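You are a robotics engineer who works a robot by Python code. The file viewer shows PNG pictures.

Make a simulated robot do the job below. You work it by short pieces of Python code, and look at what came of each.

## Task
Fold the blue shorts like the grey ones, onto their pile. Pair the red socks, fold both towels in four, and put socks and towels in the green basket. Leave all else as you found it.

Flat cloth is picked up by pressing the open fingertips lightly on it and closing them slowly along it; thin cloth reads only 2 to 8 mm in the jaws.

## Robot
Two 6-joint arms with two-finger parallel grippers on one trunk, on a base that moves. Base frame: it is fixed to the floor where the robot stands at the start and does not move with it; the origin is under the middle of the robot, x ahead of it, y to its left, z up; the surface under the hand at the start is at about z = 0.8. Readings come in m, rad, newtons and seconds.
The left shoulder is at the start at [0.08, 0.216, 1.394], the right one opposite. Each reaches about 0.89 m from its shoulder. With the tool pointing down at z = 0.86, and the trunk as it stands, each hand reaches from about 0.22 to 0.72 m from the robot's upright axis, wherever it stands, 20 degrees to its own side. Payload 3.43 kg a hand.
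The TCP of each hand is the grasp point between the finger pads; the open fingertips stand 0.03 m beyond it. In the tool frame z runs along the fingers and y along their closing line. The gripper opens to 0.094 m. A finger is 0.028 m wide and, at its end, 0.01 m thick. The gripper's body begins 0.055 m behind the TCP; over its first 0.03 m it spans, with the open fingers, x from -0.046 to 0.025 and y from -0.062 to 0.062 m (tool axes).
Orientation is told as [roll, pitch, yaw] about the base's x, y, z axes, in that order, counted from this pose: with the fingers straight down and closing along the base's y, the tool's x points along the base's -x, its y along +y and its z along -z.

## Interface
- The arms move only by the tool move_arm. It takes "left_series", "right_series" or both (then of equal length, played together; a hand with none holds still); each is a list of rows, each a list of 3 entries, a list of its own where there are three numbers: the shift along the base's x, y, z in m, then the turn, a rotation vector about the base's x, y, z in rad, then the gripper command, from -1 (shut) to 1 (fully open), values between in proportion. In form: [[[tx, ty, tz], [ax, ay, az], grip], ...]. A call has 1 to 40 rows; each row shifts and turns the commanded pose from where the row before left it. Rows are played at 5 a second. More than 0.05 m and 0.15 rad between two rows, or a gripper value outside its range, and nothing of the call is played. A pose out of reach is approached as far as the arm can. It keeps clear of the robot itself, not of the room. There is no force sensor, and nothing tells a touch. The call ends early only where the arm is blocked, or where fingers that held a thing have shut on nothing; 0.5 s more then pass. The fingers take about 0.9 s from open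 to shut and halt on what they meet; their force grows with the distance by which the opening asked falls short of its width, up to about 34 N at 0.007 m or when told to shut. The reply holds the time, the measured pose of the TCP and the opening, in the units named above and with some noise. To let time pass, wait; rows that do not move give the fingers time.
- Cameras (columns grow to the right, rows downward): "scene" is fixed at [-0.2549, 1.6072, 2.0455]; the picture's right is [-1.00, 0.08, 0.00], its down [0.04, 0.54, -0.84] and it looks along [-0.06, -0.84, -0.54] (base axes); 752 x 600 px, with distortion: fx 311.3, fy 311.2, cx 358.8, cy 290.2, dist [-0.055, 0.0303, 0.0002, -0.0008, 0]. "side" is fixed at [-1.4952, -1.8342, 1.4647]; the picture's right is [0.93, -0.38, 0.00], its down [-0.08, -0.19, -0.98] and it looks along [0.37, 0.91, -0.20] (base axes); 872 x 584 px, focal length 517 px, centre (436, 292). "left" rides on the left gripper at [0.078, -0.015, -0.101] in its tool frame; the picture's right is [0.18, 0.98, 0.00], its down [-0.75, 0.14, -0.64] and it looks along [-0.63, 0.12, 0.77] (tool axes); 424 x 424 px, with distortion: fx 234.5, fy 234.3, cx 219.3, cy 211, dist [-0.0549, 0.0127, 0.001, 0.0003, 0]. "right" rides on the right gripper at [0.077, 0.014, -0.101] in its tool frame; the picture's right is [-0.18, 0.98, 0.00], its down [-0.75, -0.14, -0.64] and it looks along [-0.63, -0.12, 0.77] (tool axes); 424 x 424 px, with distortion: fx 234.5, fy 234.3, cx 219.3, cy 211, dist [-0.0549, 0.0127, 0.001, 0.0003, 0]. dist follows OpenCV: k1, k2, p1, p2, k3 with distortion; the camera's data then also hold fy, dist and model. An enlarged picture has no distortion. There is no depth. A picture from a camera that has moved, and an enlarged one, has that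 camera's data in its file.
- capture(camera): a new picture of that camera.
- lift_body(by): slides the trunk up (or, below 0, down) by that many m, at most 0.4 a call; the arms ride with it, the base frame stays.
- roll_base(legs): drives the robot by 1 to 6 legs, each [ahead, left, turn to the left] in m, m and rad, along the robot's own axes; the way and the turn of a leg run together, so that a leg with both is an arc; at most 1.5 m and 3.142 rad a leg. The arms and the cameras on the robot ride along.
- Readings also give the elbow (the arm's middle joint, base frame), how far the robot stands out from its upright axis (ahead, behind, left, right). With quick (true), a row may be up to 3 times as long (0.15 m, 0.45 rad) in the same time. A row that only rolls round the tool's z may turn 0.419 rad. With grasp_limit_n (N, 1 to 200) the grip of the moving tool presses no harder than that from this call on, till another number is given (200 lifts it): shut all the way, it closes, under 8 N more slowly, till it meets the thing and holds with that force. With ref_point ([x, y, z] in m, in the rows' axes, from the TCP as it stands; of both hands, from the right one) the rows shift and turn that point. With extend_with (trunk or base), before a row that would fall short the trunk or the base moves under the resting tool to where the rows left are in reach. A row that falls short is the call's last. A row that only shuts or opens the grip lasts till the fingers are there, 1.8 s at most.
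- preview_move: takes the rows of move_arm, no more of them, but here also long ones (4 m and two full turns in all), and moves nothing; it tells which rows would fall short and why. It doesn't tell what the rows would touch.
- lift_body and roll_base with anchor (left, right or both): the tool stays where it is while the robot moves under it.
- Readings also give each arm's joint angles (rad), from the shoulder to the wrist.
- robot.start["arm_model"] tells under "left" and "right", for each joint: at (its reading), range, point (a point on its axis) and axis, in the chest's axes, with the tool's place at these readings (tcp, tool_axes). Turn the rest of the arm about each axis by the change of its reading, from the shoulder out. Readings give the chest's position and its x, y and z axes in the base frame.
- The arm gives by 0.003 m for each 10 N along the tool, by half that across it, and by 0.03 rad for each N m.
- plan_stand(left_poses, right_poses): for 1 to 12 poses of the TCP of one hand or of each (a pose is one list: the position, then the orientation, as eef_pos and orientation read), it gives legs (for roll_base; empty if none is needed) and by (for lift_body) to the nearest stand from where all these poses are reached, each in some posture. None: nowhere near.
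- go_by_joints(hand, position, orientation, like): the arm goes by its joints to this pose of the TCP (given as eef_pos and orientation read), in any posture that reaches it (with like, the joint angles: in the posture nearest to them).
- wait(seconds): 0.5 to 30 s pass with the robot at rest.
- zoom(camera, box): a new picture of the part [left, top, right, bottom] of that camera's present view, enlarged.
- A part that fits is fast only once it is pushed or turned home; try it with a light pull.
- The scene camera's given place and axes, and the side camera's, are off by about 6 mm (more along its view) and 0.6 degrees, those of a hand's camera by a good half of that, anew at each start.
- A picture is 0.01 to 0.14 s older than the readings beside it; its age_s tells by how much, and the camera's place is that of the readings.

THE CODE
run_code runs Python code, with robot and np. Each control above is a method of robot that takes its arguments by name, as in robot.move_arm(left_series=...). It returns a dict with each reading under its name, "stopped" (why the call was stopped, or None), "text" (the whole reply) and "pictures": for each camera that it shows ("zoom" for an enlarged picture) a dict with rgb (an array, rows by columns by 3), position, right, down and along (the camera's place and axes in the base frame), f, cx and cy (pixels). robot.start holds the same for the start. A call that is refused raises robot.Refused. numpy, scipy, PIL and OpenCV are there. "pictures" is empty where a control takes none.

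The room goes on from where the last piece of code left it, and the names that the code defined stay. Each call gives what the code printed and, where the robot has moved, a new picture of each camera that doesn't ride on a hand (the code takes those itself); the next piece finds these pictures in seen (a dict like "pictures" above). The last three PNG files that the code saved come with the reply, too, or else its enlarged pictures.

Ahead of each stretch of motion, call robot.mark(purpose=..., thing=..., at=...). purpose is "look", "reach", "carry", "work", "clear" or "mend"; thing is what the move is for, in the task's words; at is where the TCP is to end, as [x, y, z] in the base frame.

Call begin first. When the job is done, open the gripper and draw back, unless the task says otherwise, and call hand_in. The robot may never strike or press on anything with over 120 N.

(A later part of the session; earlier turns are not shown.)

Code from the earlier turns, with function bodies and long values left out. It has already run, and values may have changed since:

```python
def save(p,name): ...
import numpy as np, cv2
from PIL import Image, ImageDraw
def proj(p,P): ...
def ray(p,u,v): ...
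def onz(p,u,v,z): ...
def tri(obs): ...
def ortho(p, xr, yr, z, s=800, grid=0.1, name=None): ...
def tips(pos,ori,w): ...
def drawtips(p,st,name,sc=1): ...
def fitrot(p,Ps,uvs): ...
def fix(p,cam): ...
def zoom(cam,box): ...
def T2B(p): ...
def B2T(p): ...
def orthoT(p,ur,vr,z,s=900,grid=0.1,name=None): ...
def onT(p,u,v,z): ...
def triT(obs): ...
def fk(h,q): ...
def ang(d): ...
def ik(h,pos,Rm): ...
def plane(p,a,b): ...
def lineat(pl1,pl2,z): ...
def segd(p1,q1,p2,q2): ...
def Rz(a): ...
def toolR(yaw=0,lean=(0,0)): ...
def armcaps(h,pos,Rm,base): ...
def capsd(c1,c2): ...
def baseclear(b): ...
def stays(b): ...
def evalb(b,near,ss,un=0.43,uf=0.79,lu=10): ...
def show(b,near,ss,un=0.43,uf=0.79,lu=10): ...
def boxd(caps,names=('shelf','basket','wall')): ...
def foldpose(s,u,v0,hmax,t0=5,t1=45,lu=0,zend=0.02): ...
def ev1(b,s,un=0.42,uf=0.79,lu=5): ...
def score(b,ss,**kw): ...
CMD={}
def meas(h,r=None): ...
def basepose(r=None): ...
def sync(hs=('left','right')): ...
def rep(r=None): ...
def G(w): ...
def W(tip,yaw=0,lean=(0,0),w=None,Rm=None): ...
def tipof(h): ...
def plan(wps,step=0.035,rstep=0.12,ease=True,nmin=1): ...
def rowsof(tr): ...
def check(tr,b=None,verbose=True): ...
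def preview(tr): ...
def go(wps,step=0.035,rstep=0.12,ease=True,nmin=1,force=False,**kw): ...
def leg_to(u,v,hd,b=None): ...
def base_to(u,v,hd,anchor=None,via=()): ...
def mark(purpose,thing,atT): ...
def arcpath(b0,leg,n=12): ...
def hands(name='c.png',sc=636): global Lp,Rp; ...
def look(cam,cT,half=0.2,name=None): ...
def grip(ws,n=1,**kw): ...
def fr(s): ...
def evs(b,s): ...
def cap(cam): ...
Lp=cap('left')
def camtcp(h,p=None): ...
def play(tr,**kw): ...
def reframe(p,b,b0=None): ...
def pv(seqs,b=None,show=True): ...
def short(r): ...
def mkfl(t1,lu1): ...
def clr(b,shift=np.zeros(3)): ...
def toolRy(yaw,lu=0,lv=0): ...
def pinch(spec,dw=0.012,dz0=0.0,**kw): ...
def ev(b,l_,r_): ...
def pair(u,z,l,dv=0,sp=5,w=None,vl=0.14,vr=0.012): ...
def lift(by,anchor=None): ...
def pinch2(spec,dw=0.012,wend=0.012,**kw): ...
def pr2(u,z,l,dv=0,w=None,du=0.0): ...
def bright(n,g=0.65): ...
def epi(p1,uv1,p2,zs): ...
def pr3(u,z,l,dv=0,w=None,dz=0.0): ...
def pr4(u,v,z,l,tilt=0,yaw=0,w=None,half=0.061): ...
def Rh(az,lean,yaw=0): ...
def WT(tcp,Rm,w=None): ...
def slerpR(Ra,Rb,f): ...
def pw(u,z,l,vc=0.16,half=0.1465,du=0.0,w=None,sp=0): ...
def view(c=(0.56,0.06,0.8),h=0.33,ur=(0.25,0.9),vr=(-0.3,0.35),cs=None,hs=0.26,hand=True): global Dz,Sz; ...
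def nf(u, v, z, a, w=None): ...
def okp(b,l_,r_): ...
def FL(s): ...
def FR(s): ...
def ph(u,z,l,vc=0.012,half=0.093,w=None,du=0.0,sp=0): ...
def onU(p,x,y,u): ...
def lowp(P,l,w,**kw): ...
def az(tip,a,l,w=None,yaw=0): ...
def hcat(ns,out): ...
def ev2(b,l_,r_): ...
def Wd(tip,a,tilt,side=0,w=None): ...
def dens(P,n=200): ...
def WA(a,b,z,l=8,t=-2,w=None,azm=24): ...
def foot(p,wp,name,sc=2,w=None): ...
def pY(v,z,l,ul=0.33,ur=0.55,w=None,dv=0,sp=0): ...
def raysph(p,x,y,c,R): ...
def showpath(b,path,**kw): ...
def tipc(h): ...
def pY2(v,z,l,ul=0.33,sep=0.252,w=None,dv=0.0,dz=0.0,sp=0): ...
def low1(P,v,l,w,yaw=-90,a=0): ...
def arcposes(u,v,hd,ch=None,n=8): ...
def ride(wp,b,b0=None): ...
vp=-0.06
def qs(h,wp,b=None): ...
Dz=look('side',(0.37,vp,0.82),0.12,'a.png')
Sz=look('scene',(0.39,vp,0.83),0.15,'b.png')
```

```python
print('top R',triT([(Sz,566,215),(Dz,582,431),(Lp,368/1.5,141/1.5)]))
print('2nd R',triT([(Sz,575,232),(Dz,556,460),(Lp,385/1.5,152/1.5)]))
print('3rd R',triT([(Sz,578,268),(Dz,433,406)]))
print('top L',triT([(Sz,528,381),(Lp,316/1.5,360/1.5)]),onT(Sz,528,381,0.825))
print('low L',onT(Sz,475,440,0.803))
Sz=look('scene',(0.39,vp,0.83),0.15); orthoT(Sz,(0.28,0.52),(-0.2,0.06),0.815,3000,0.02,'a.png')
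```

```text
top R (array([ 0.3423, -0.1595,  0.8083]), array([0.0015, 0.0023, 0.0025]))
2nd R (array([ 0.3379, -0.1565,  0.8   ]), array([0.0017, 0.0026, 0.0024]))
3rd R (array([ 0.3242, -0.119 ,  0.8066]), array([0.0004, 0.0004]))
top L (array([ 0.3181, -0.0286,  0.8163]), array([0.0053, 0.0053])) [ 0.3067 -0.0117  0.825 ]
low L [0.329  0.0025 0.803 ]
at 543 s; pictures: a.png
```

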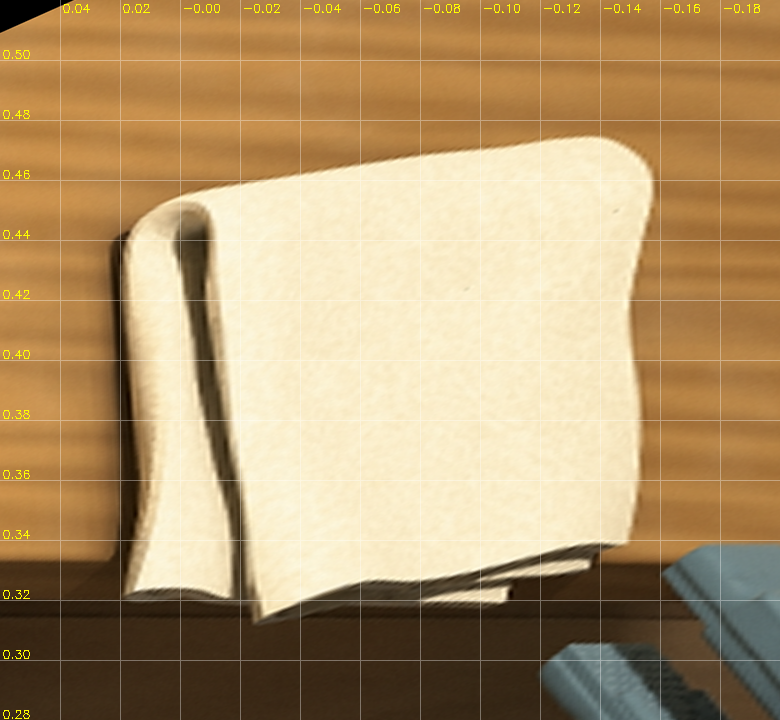

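```python
mark('mend','white towel',(0.32,-0.038,0.84))
vm=-0.038
Ls=[low1((0.288,0.805),-0.075,68,0.04,90),low1((0.30,0.795),vm,68,0.045,90),low1((0.320,0.797),vm,68,0.045,90)]
print([qs('left',x) for x in Ls])
r=go({'left':Ls},step=[0.025,0.022,0.012])
hands(); Dz=look('side',(0.33,-0.04,0.815),0.08,'a.png'); bright('a.png',0.6); Sz=look('scene',(0.34,-0.04,0.82),0.09,'b.png')
```

```text
[(array([-0.27, -0.37,  1.71,  0.97,  0.3 , -2.62]), 0.38, 0.502), (array([-0.09, -0.34,  1.67,  0.46,  0.16, -2.06]), 0.81, 0.512), (array([-0.08, -0.29,  1.64,  0.38,  0.17, -1.97]), 0.86, 0.519)]
rows 7 {'ml': (0.367, 2), 'mr': (0.223, 7), 'arms': (0.233, 0), 'stay': (0.037, 0), 'box': (0.446, 0), 'low': (0.092, 7)}
t 544.2 stopped: None  base u -0.198 v -0.238 hd 0.7 chest 1.370
  left tcp [ 0.2999 -0.0382  0.8291] err [-0.0007 -0.0002  0.    ] rot err 0.004 z [ 0.93 -0.   -0.37] w 0.0440
  right tcp [ 0.2807 -0.4848  1.0129] err [0.0001 0.0004 0.0001] rot err 0.000 z [ 0.62  0.01 -0.79] w 0.0460
at 544 s; pictures: scene, side, c.png, a.png, b.png
```

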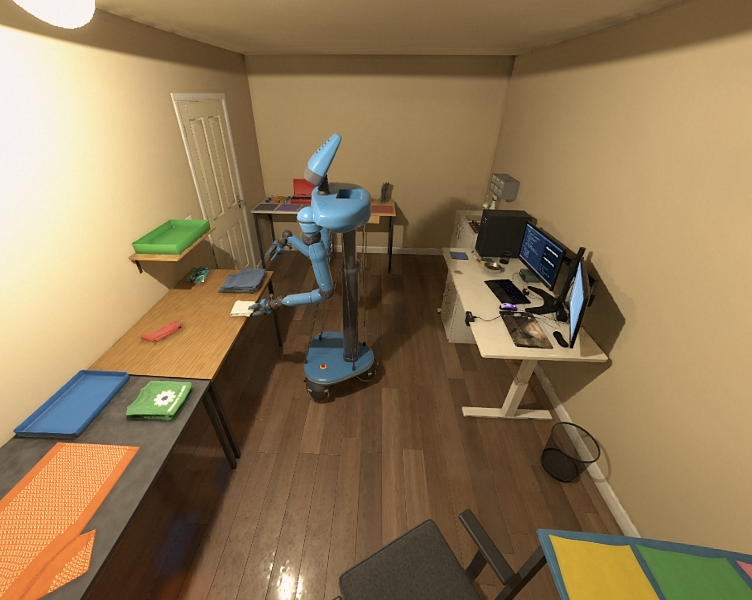

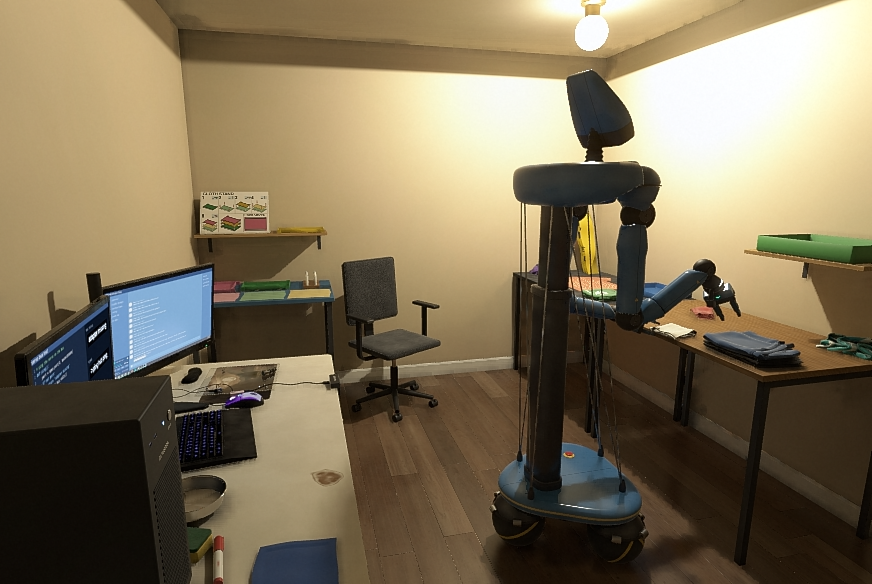

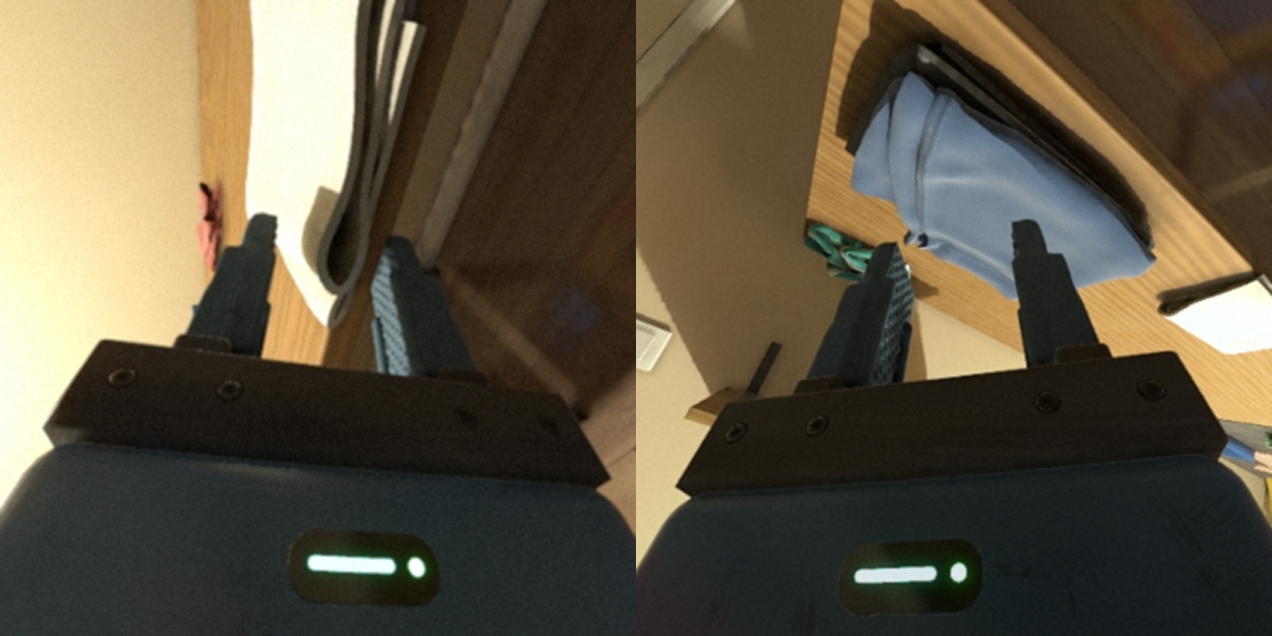

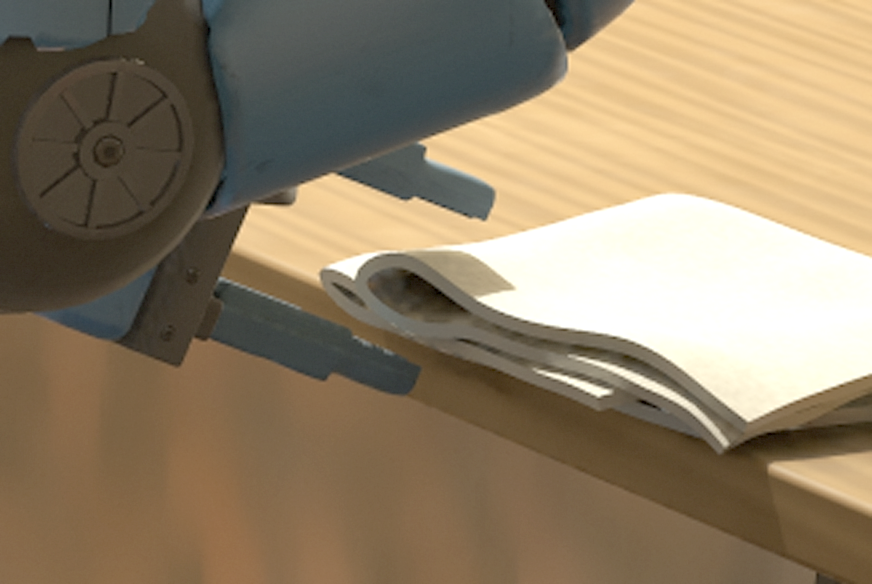

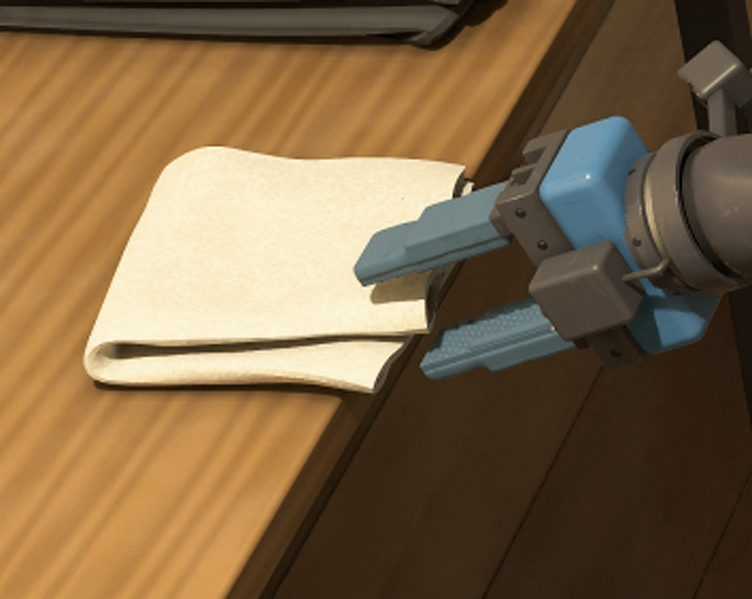

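```python
print('tube L',triT([(Lp,338/1.5,292/1.5),(Dz,360,283),(Sz,428,332)]))
print('low L',triT([(Lp,331/1.5,328/1.5),(Dz,323,275),(Sz,374,391)]))
print('3rd R',triT([(Lp,421/1.5,27/1.5),(Dz,603,403)]))
print('fingertip',triT([(Lp,389/1.5,238/1.5),(Dz,421,368)]), CMD['left'][0]+CMD['left'][1]@[0.014,0.022,0.03])
Lz1=zoom('left',[190,100,300,230]); Image.fromarray(cv2.resize(Lz1['rgb'],None,fx=2,fy=2,interpolation=cv2.INTER_CUBIC)).save('a.png'); bright('a.png',0.55)
Sz2=look('scene',(0.325,-0.035,0.81),0.045,'b.png'); bright('b.png',0.6)
```

```text
tube L (array([ 0.3149, -0.0285,  0.8141]), array([0.0028, 0.0022, 0.0019]))
low L (array([0.3279, 0.005 , 0.8061]), array([0.0024, 0.0024, 0.001 ]))
3rd R (array([ 0.3216, -0.1231,  0.8063]), array([0.0001, 0.0001]))
fingertip (array([ 0.3137, -0.0576,  0.7989]), array([0.0007, 0.0007])) [ 0.3202 -0.052   0.7975]
at 544 s; pictures: a.png, b.png
```

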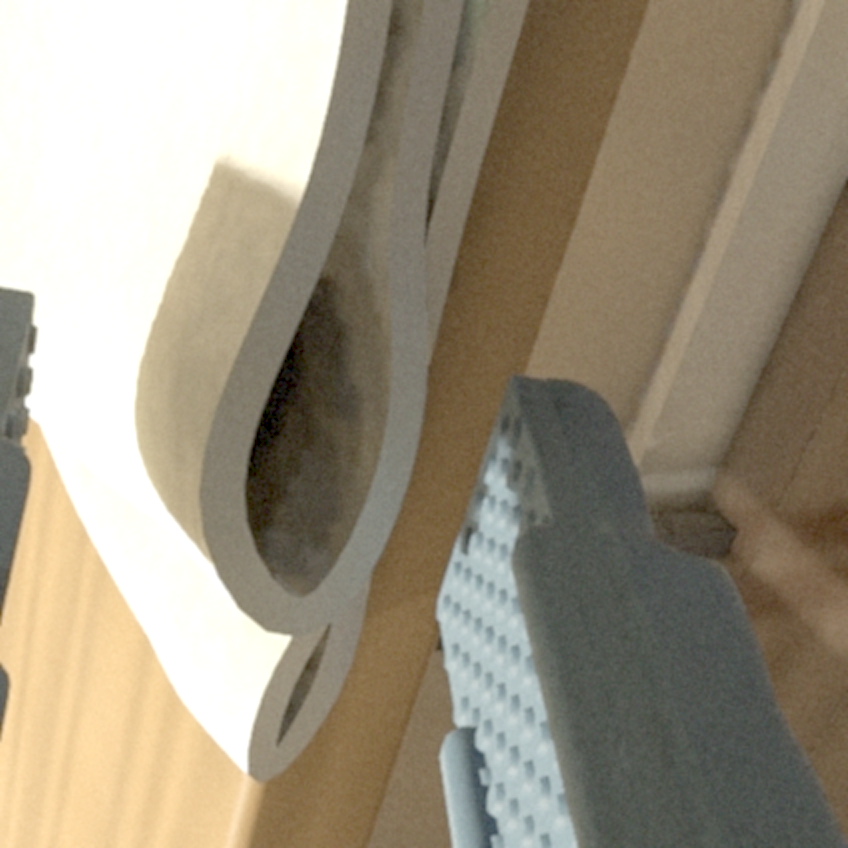

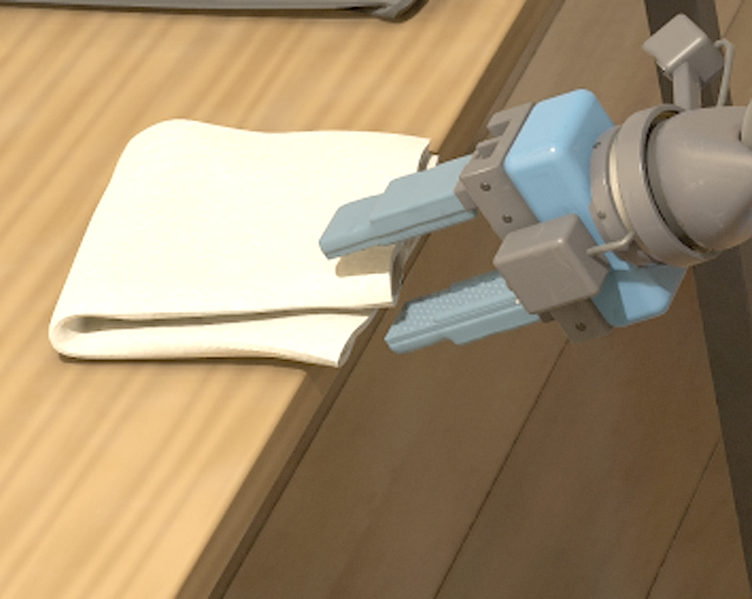

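```python
print('finger',onT(Sz2,387,337,0.7975),onT(Sz2,410,303,0.7975))
print('low end top',[onT(Sz2,*q,0.811) for q in [(338,355),(350,330),(372,313)]])
print('low end bot',[onT(Sz2,*q,0.801) for q in [(340,366),(357,340)]])
print('tube',onT(Sz2,394,305,0.814),onT(Sz2,392,270,0.826),onT(Sz2,404,285,0.807))
```

```text
finger [ 0.3186 -0.0245  0.7975] [ 0.3169 -0.0491  0.7975]
low end top [array([0.3266, 0.0063, 0.811 ]), array([ 0.3277, -0.0112,  0.811 ]), array([ 0.3224, -0.0237,  0.811 ])]
low end bot [array([0.3295, 0.0013, 0.801 ]), array([ 0.3286, -0.0172,  0.801 ])]
tube [ 0.3129 -0.026   0.814 ] [ 0.3148 -0.0352  0.826 ] [ 0.318  -0.0495  0.807 ]
at 544 s; pictures: none, as the robot has not moved
```

```python
Ls=[low1((0.323,0.803),vm,69,0.042,90),low1((0.3235,0.815),vm,71,0.036,90),low1((0.328,0.823),vm,72,0.03,90),low1((0.35,0.824),vm,73,0.026,90)]
r=go({'left':Ls},step=[0.008,0.008,0.007,0.01])
hands(); Dz=look('side',(0.33,-0.04,0.815),0.08,'a.png'); bright('a.png',0.6); Sz=look('scene',(0.34,-0.04,0.82),0.09,'b.png')
```

```text
rows 6 {'ml': (0.763, 6), 'mr': (0.223, 6), 'arms': (0.307, 0), 'stay': (0.037, 0), 'box': (0.446, 0), 'low': (0.072, 6)}
t 546.0 stopped: None  base u -0.198 v -0.238 hd 0.7 chest 1.370
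  left tcp [ 0.3239 -0.0374  0.8457] err [-0.0012  0.0006  0.0005] rot err 0.002 z [ 0.96 -0.   -0.29] w 0.0252
  right tcp [ 0.2805 -0.4848  1.013 ] err [-0.0001  0.0004  0.0002] rot err 0.000 z [ 0.62  0.01 -0.79] w 0.0460
at 546 s; pictures: scene, side, c.png, a.png, b.png
```

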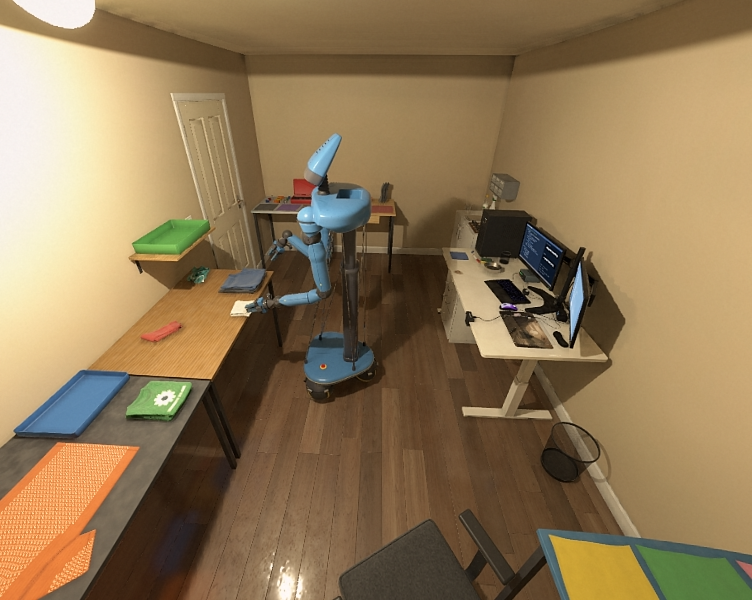

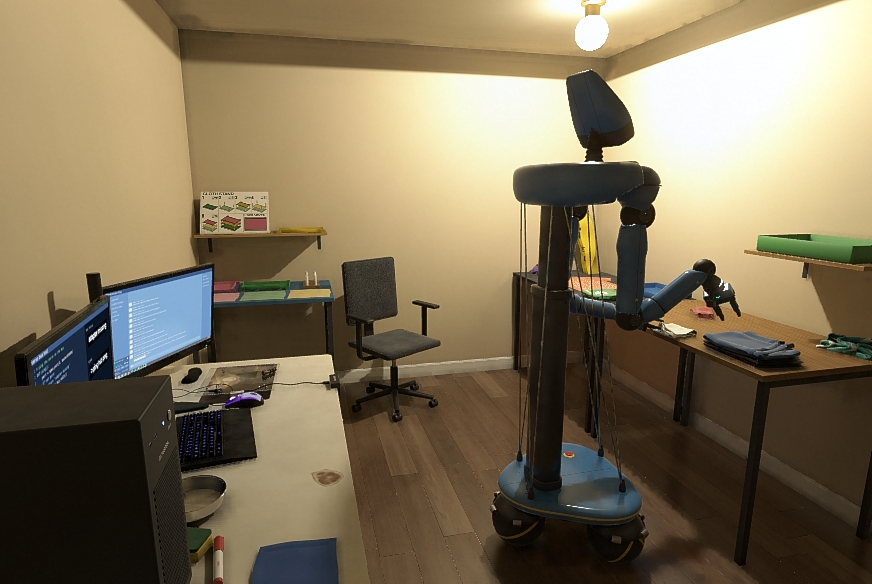

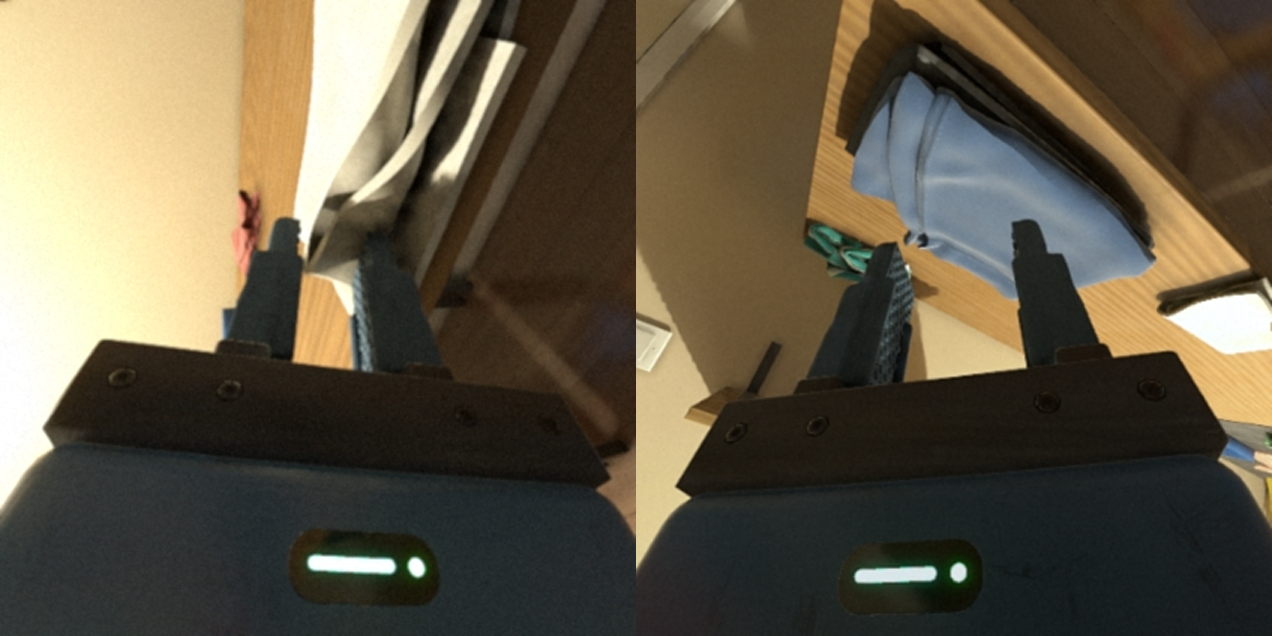

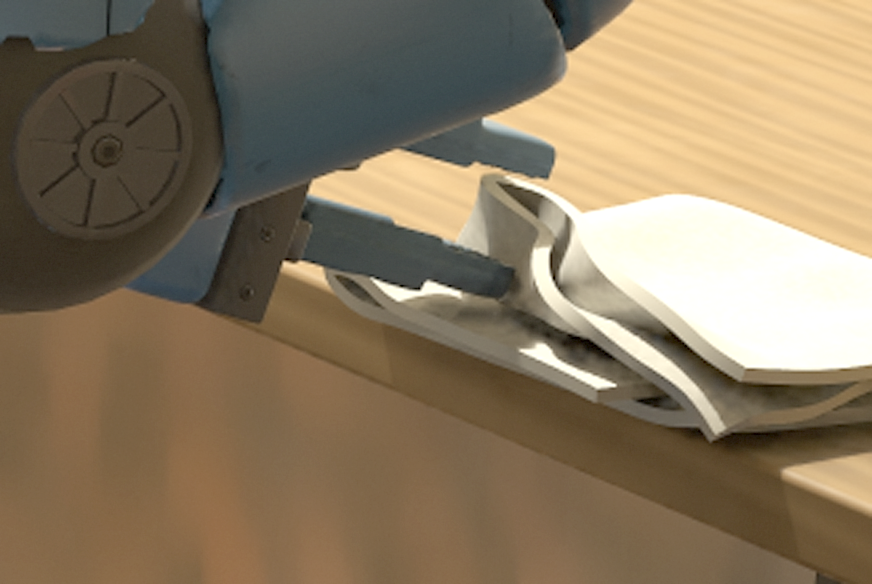

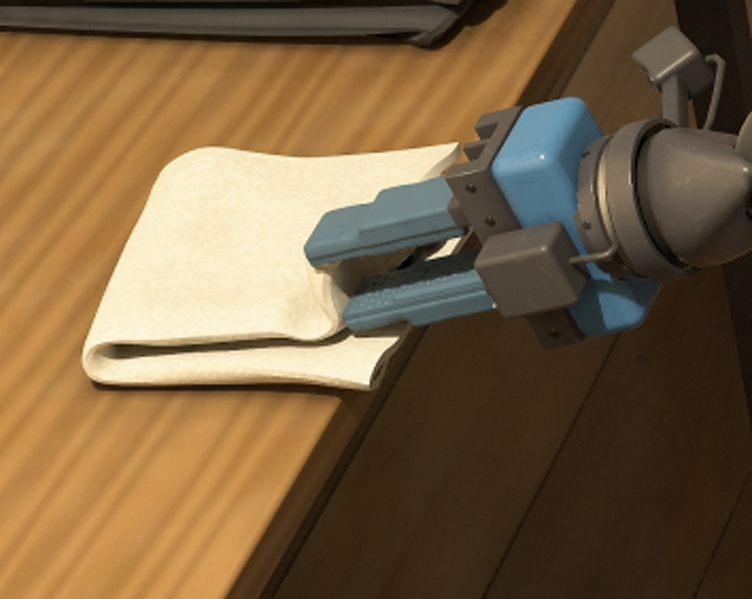

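```python
r=go({'left':[low1((0.343,0.825),vm,73,0.024,90),low1((0.340,0.826),vm,73,0.016,90)]},step=0.006)
Dz=look('side',(0.33,-0.04,0.815),0.08,'a.png'); bright('a.png',0.6); hands(); Sz=look('scene',(0.34,-0.04,0.82),0.09,'b.png')
```

```text
rows 4 {'ml': (0.644, 4), 'mr': (0.223, 4), 'arms': (0.307, 0), 'stay': (0.037, 0), 'box': (0.446, 0), 'low': (0.072, 0)}
t 547.3 stopped: None  base u -0.198 v -0.238 hd 0.7 chest 1.370
  left tcp [ 0.313  -0.0379  0.8427] err [-0.0007  0.0001  0.0003] rot err 0.002 z [ 0.96 -0.   -0.29] w 0.0152
  right tcp [ 0.2806 -0.4848  1.0129] err [0.     0.0004 0.0001] rot err 0.000 z [ 0.62  0.01 -0.79] w 0.0460
at 547 s; pictures: scene, side, a.png, c.png, b.png
```

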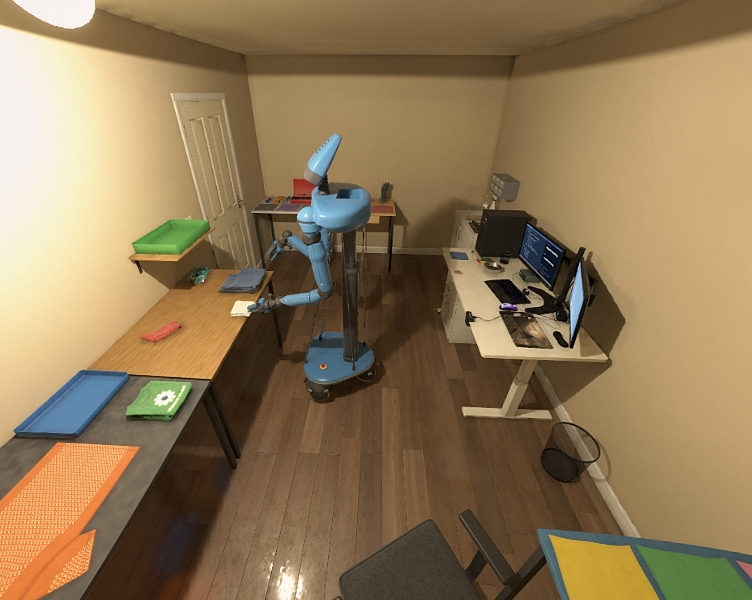

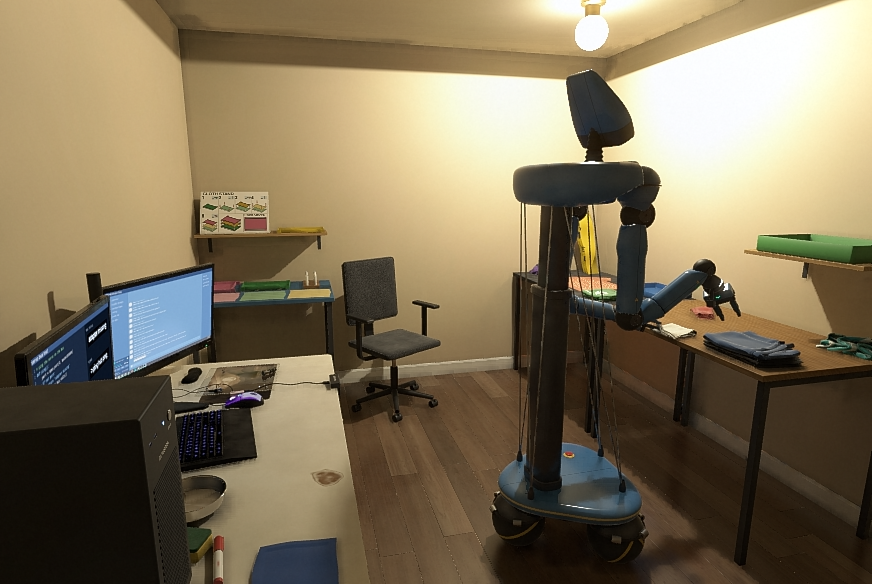

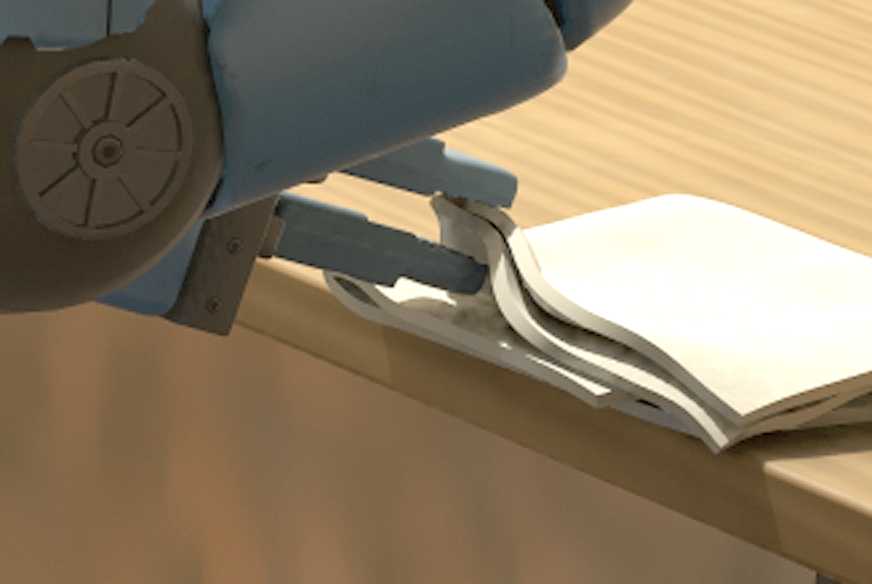

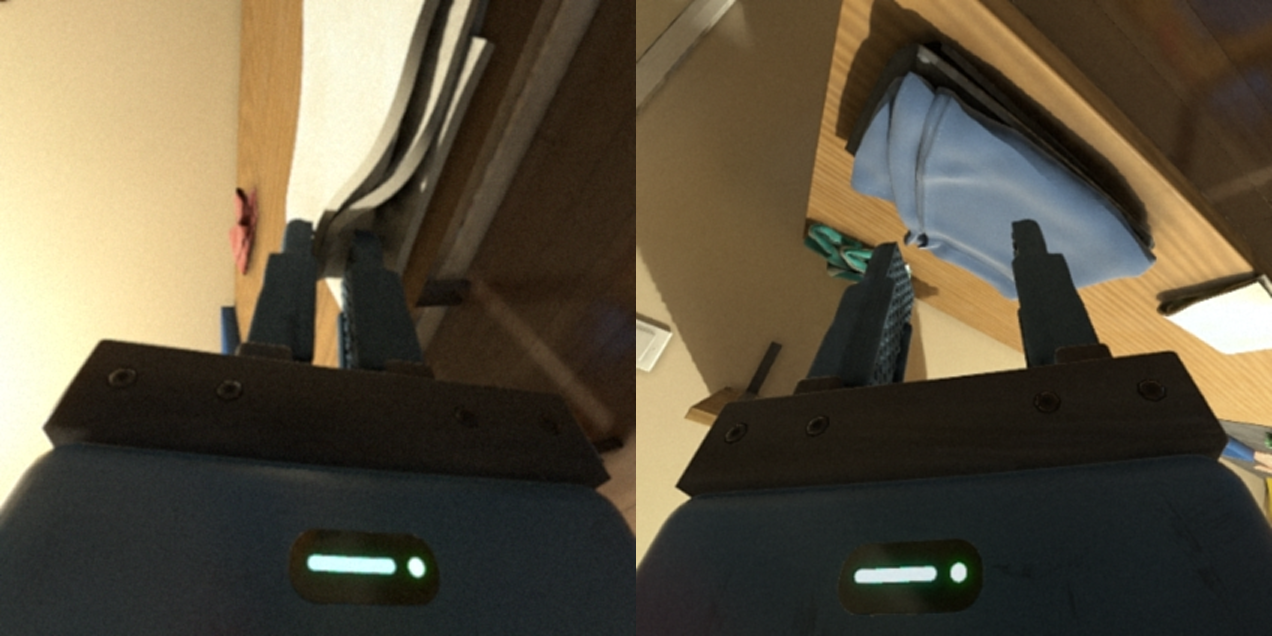

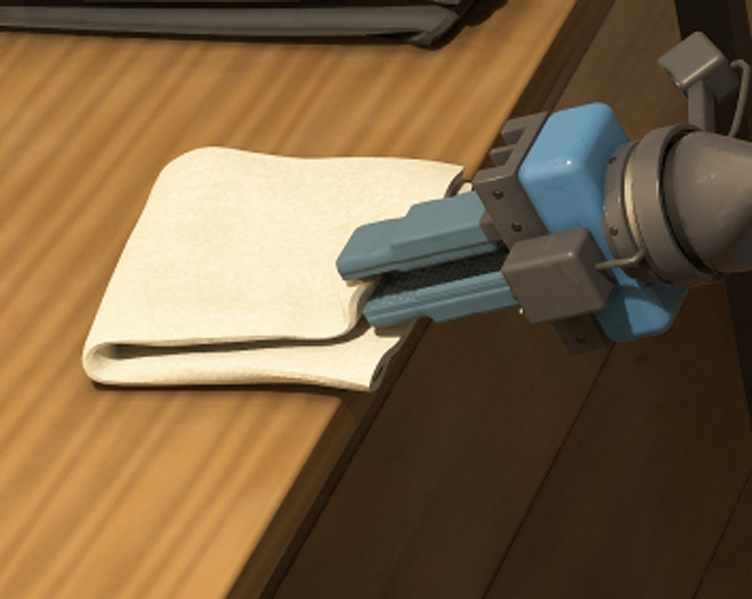

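```python
r=grip({'left':0.0})
t_=tipc('left'); print(t_)
if r['left_grip_width']>0.002:
    r=go({'left':[az((0.340,-0.02,0.835),0,73,None,90),az((0.341,-0.007,0.833),0,73,None,90)]},step=0.01)
Dz=look('side',(0.36,-0.06,0.815),0.11,'a.png'); bright('a.png',0.6); hands(); Sz=look('scene',(0.38,-0.06,0.82),0.12,'b.png')
```

```text
t 552.5 stopped: None  base u -0.198 v -0.238 hd 0.7 chest 1.370
  left tcp [ 0.313  -0.0379  0.8423] err [-0.0007  0.0001 -0.0001] rot err 0.003 z [ 0.96 -0.   -0.29] w 0.0056
  right tcp [ 0.2805 -0.4848  1.0129] err [-0.0001  0.0004  0.0001] rot err 0.000 z [ 0.62  0.01 -0.79] w 0.0460
[ 0.3423 -0.038   0.8337]
rows 5 {'ml': (0.644, 0), 'mr': (0.223, 5), 'arms': (0.307, 5), 'stay': (0.037, 0), 'box': (0.446, 0), 'low': (0.082, 0)}
t 553.9 stopped: None  base u -0.198 v -0.238 hd 0.7 chest 1.370
  left tcp [ 0.3115 -0.0072  0.8425] err [-0.0008 -0.0002  0.0007] rot err 0.003 z [ 0.96 -0.   -0.29] w 0.0056
  right tcp [ 0.2805 -0.4848  1.013 ] err [-0.0001  0.0004  0.0002] rot err 0.000 z [ 0.62  0.01 -0.79] w 0.0460
at 554 s; pictures: scene, side, a.png, c.png, b.png
```

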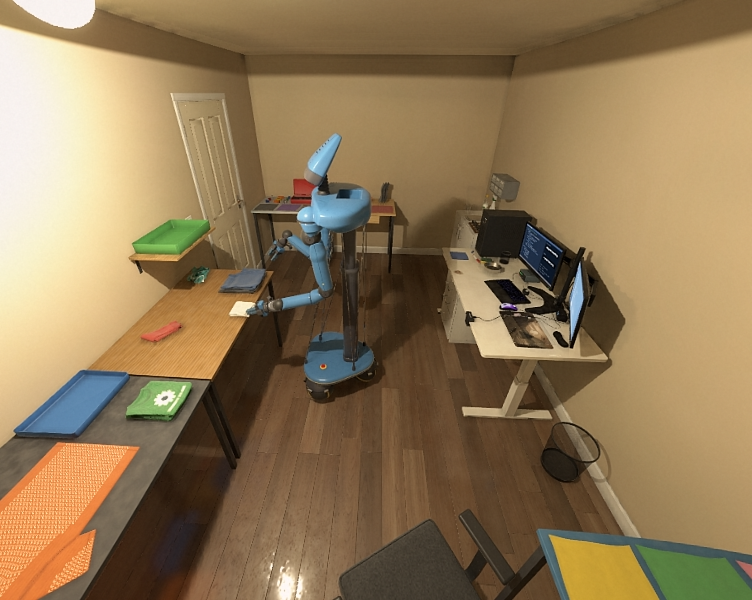

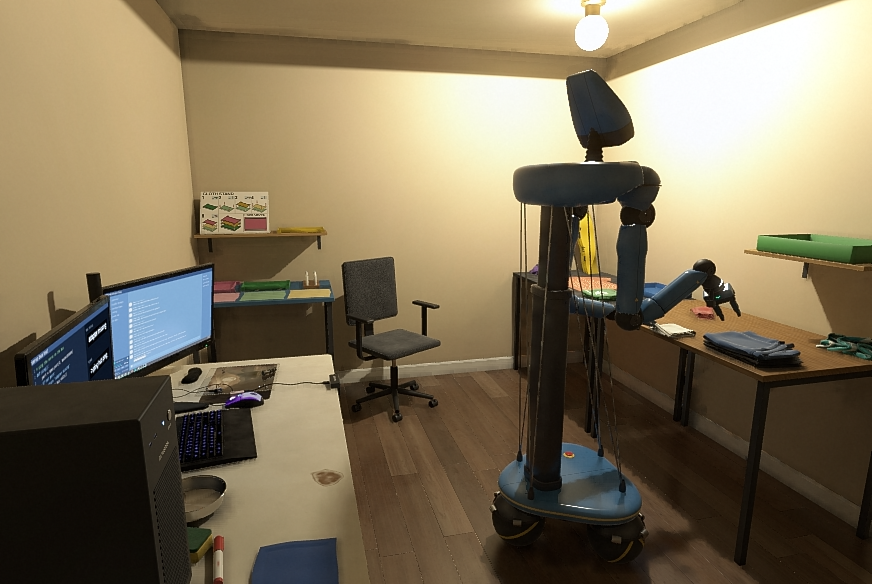

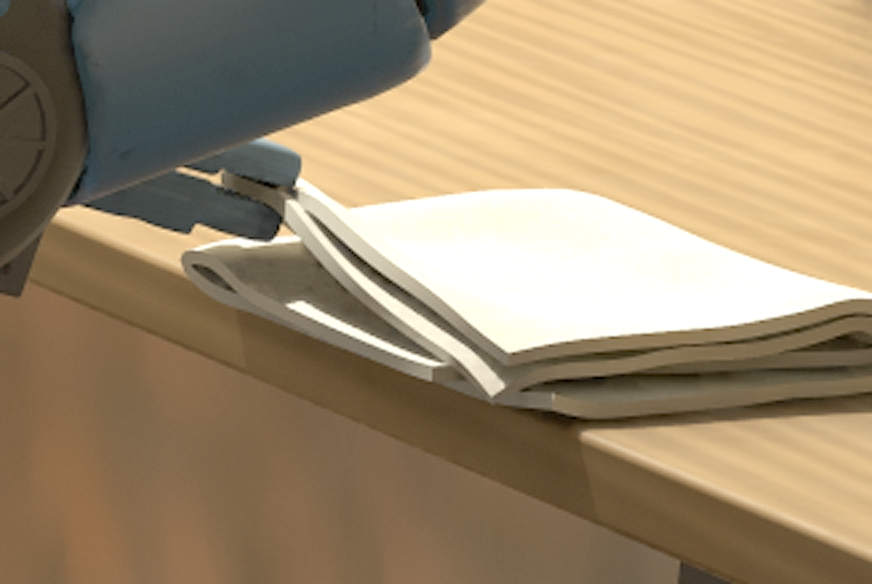

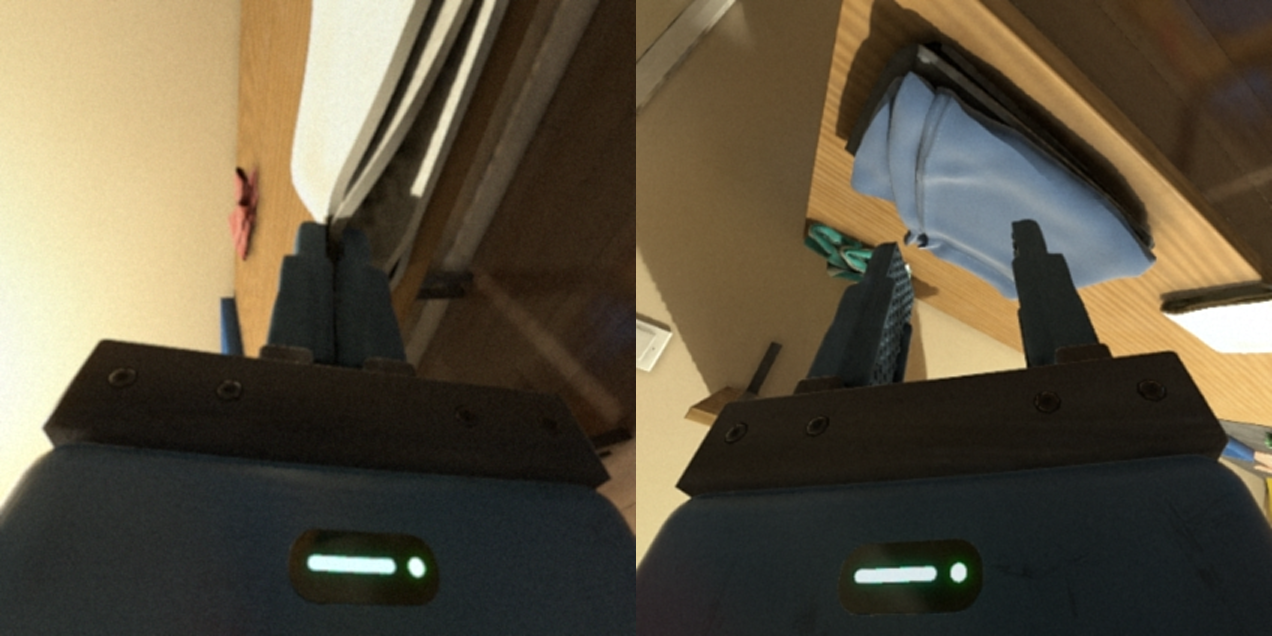

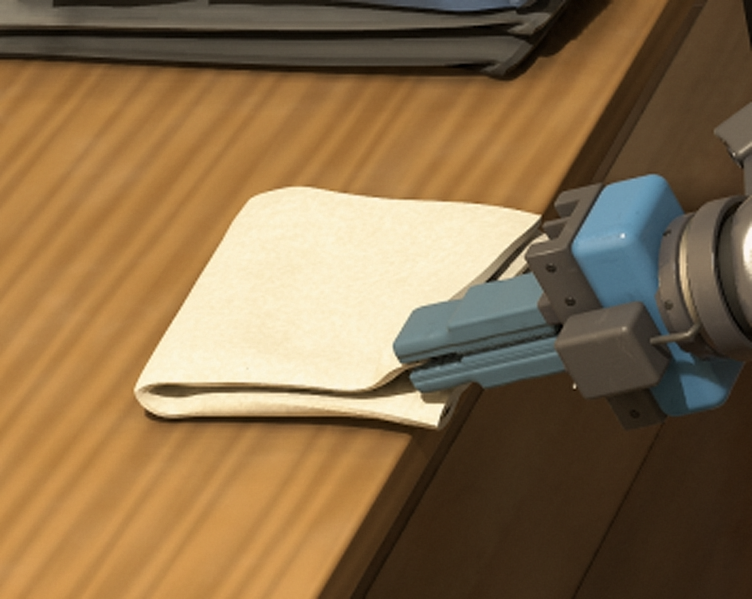

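```python
St=look('scene',(0.92,-0.48,0.82),0.17,'a.png'); bright('a.png',0.6)
Dt=look('side',(0.92,-0.48,0.82),0.17,'b.png'); bright('b.png',0.7)
orthoT(St,(0.76,1.06),(-0.65,-0.3),0.81,2400,0.05,'c.png'); bright('c.png',0.6)
```

```text
at 554 s; pictures: a.png, b.png, c.png
```

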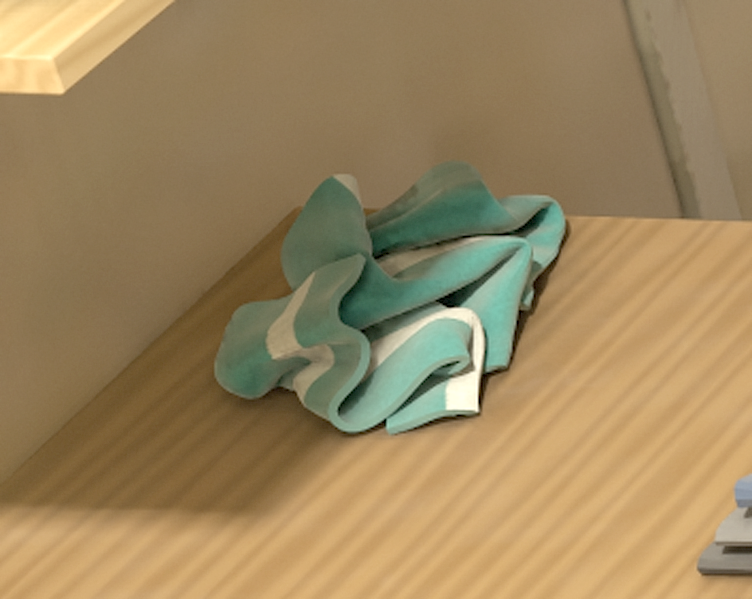

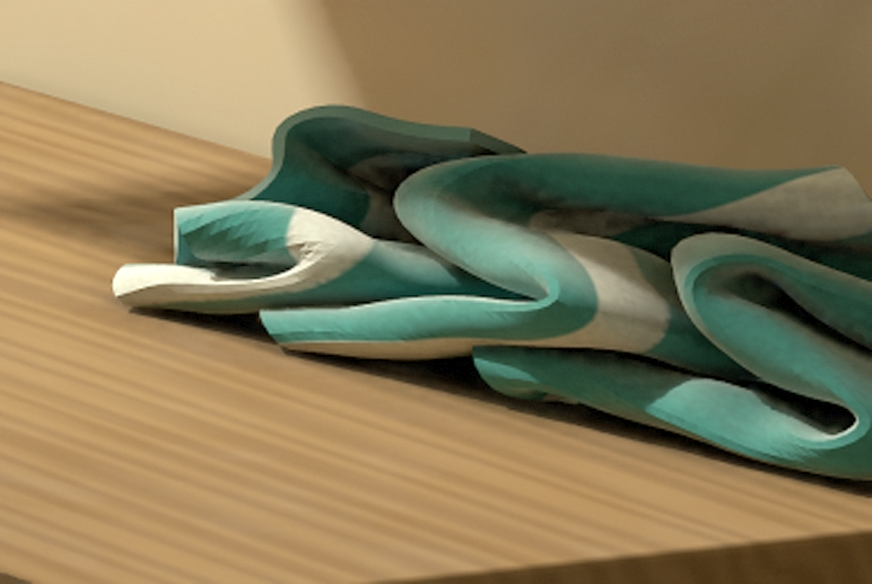

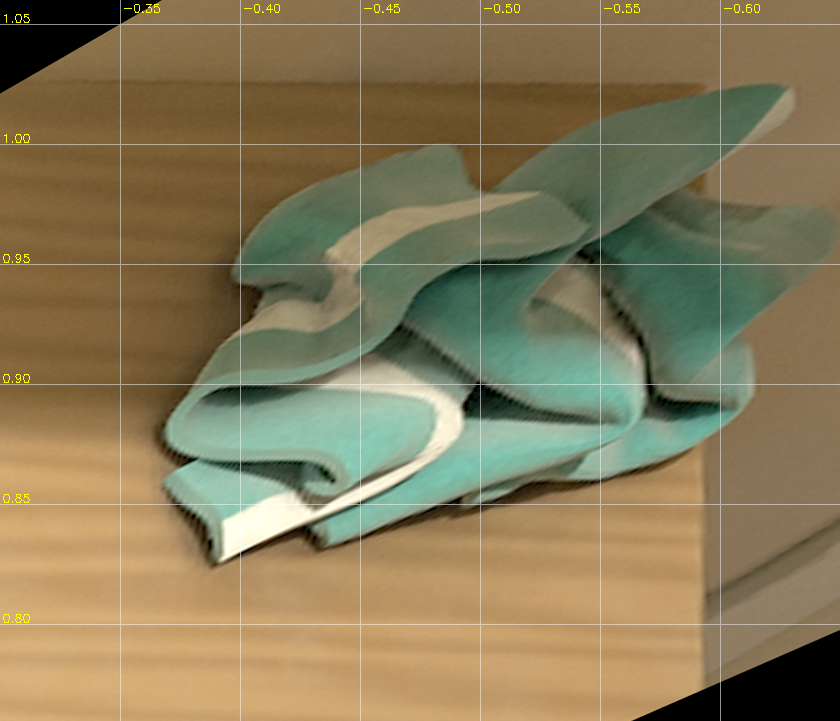

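```python
bT=(0.174,-0.22,0.0,1.37); b0=basepose()
Rt=ride(az((0.74,-0.37,0.935),0,27,0.045,0),b0,bT); Lt=ride(az((0.635,0.05,0.96),-20,55,0.045,0),b0,bT)
print(ev2(bT,az((0.635,0.05,0.96),-20,55,0.045,0),az((0.74,-0.37,0.935),0,27,0.045,0)))
mark('clear','white towel',(0.24,0.03,0.98))
r=grip({'left':0.02})
Rn=CMD['right']
Ls=[az((0.305,-0.007,0.835),0,70,0.024,90),az((0.285,0.005,0.89),-6,63,0.035,60),Lt]
Rs=[(Rn[0]*0.9+Rt[0]*0.1,slerpR(Rn[1],Rt[1],0.1),0.045),(Rn[0]*0.6+Rt[0]*0.4,slerpR(Rn[1],Rt[1],0.4),0.045),Rt]
r=pv({'left':Ls,'right':Rs})
if not short(r): r=go({'left':Ls,'right':Rs},step=[0.015,0.035,0.035],rstep=0.14)
Dz=look('side',(0.39,-0.06,0.815),0.11,'a.png'); bright('a.png',0.6); Sz=look('scene',(0.39,vp,0.83),0.15); orthoT(Sz,(0.28,0.52),(-0.2,0.06),0.815,3000,0.02,'b.png')
```

```text
{'m': (0.31, 0.38), 'arms': 0.283, 'stay': (0.111, 0.082), 'box': (0.22, 0.052), 'low': (0.149, 0.081)}
t 554.7 stopped: None  base u -0.198 v -0.238 hd 0.7 chest 1.370
  left tcp [ 0.3117 -0.0072  0.8422] err [-0.0006 -0.0002  0.0004] rot err 0.003 z [ 0.96 -0.   -0.29] w 0.0200
  right tcp [ 0.2805 -0.4848  1.0129] err [-0.0001  0.0004  0.0001] rot err 0.000 z [ 0.62  0.01 -0.79] w 0.0460
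left hand would fall short: row 3 (row 3: the arm would meet the robot's body; short by 0.056 m and 0.768 rad; the last pose is in reach with the trunk moved by -0.05 m; with extend_with the robot looks for a place from which the rows are in reach)
at 555 s; pictures: scene, side, a.png, b.png
```

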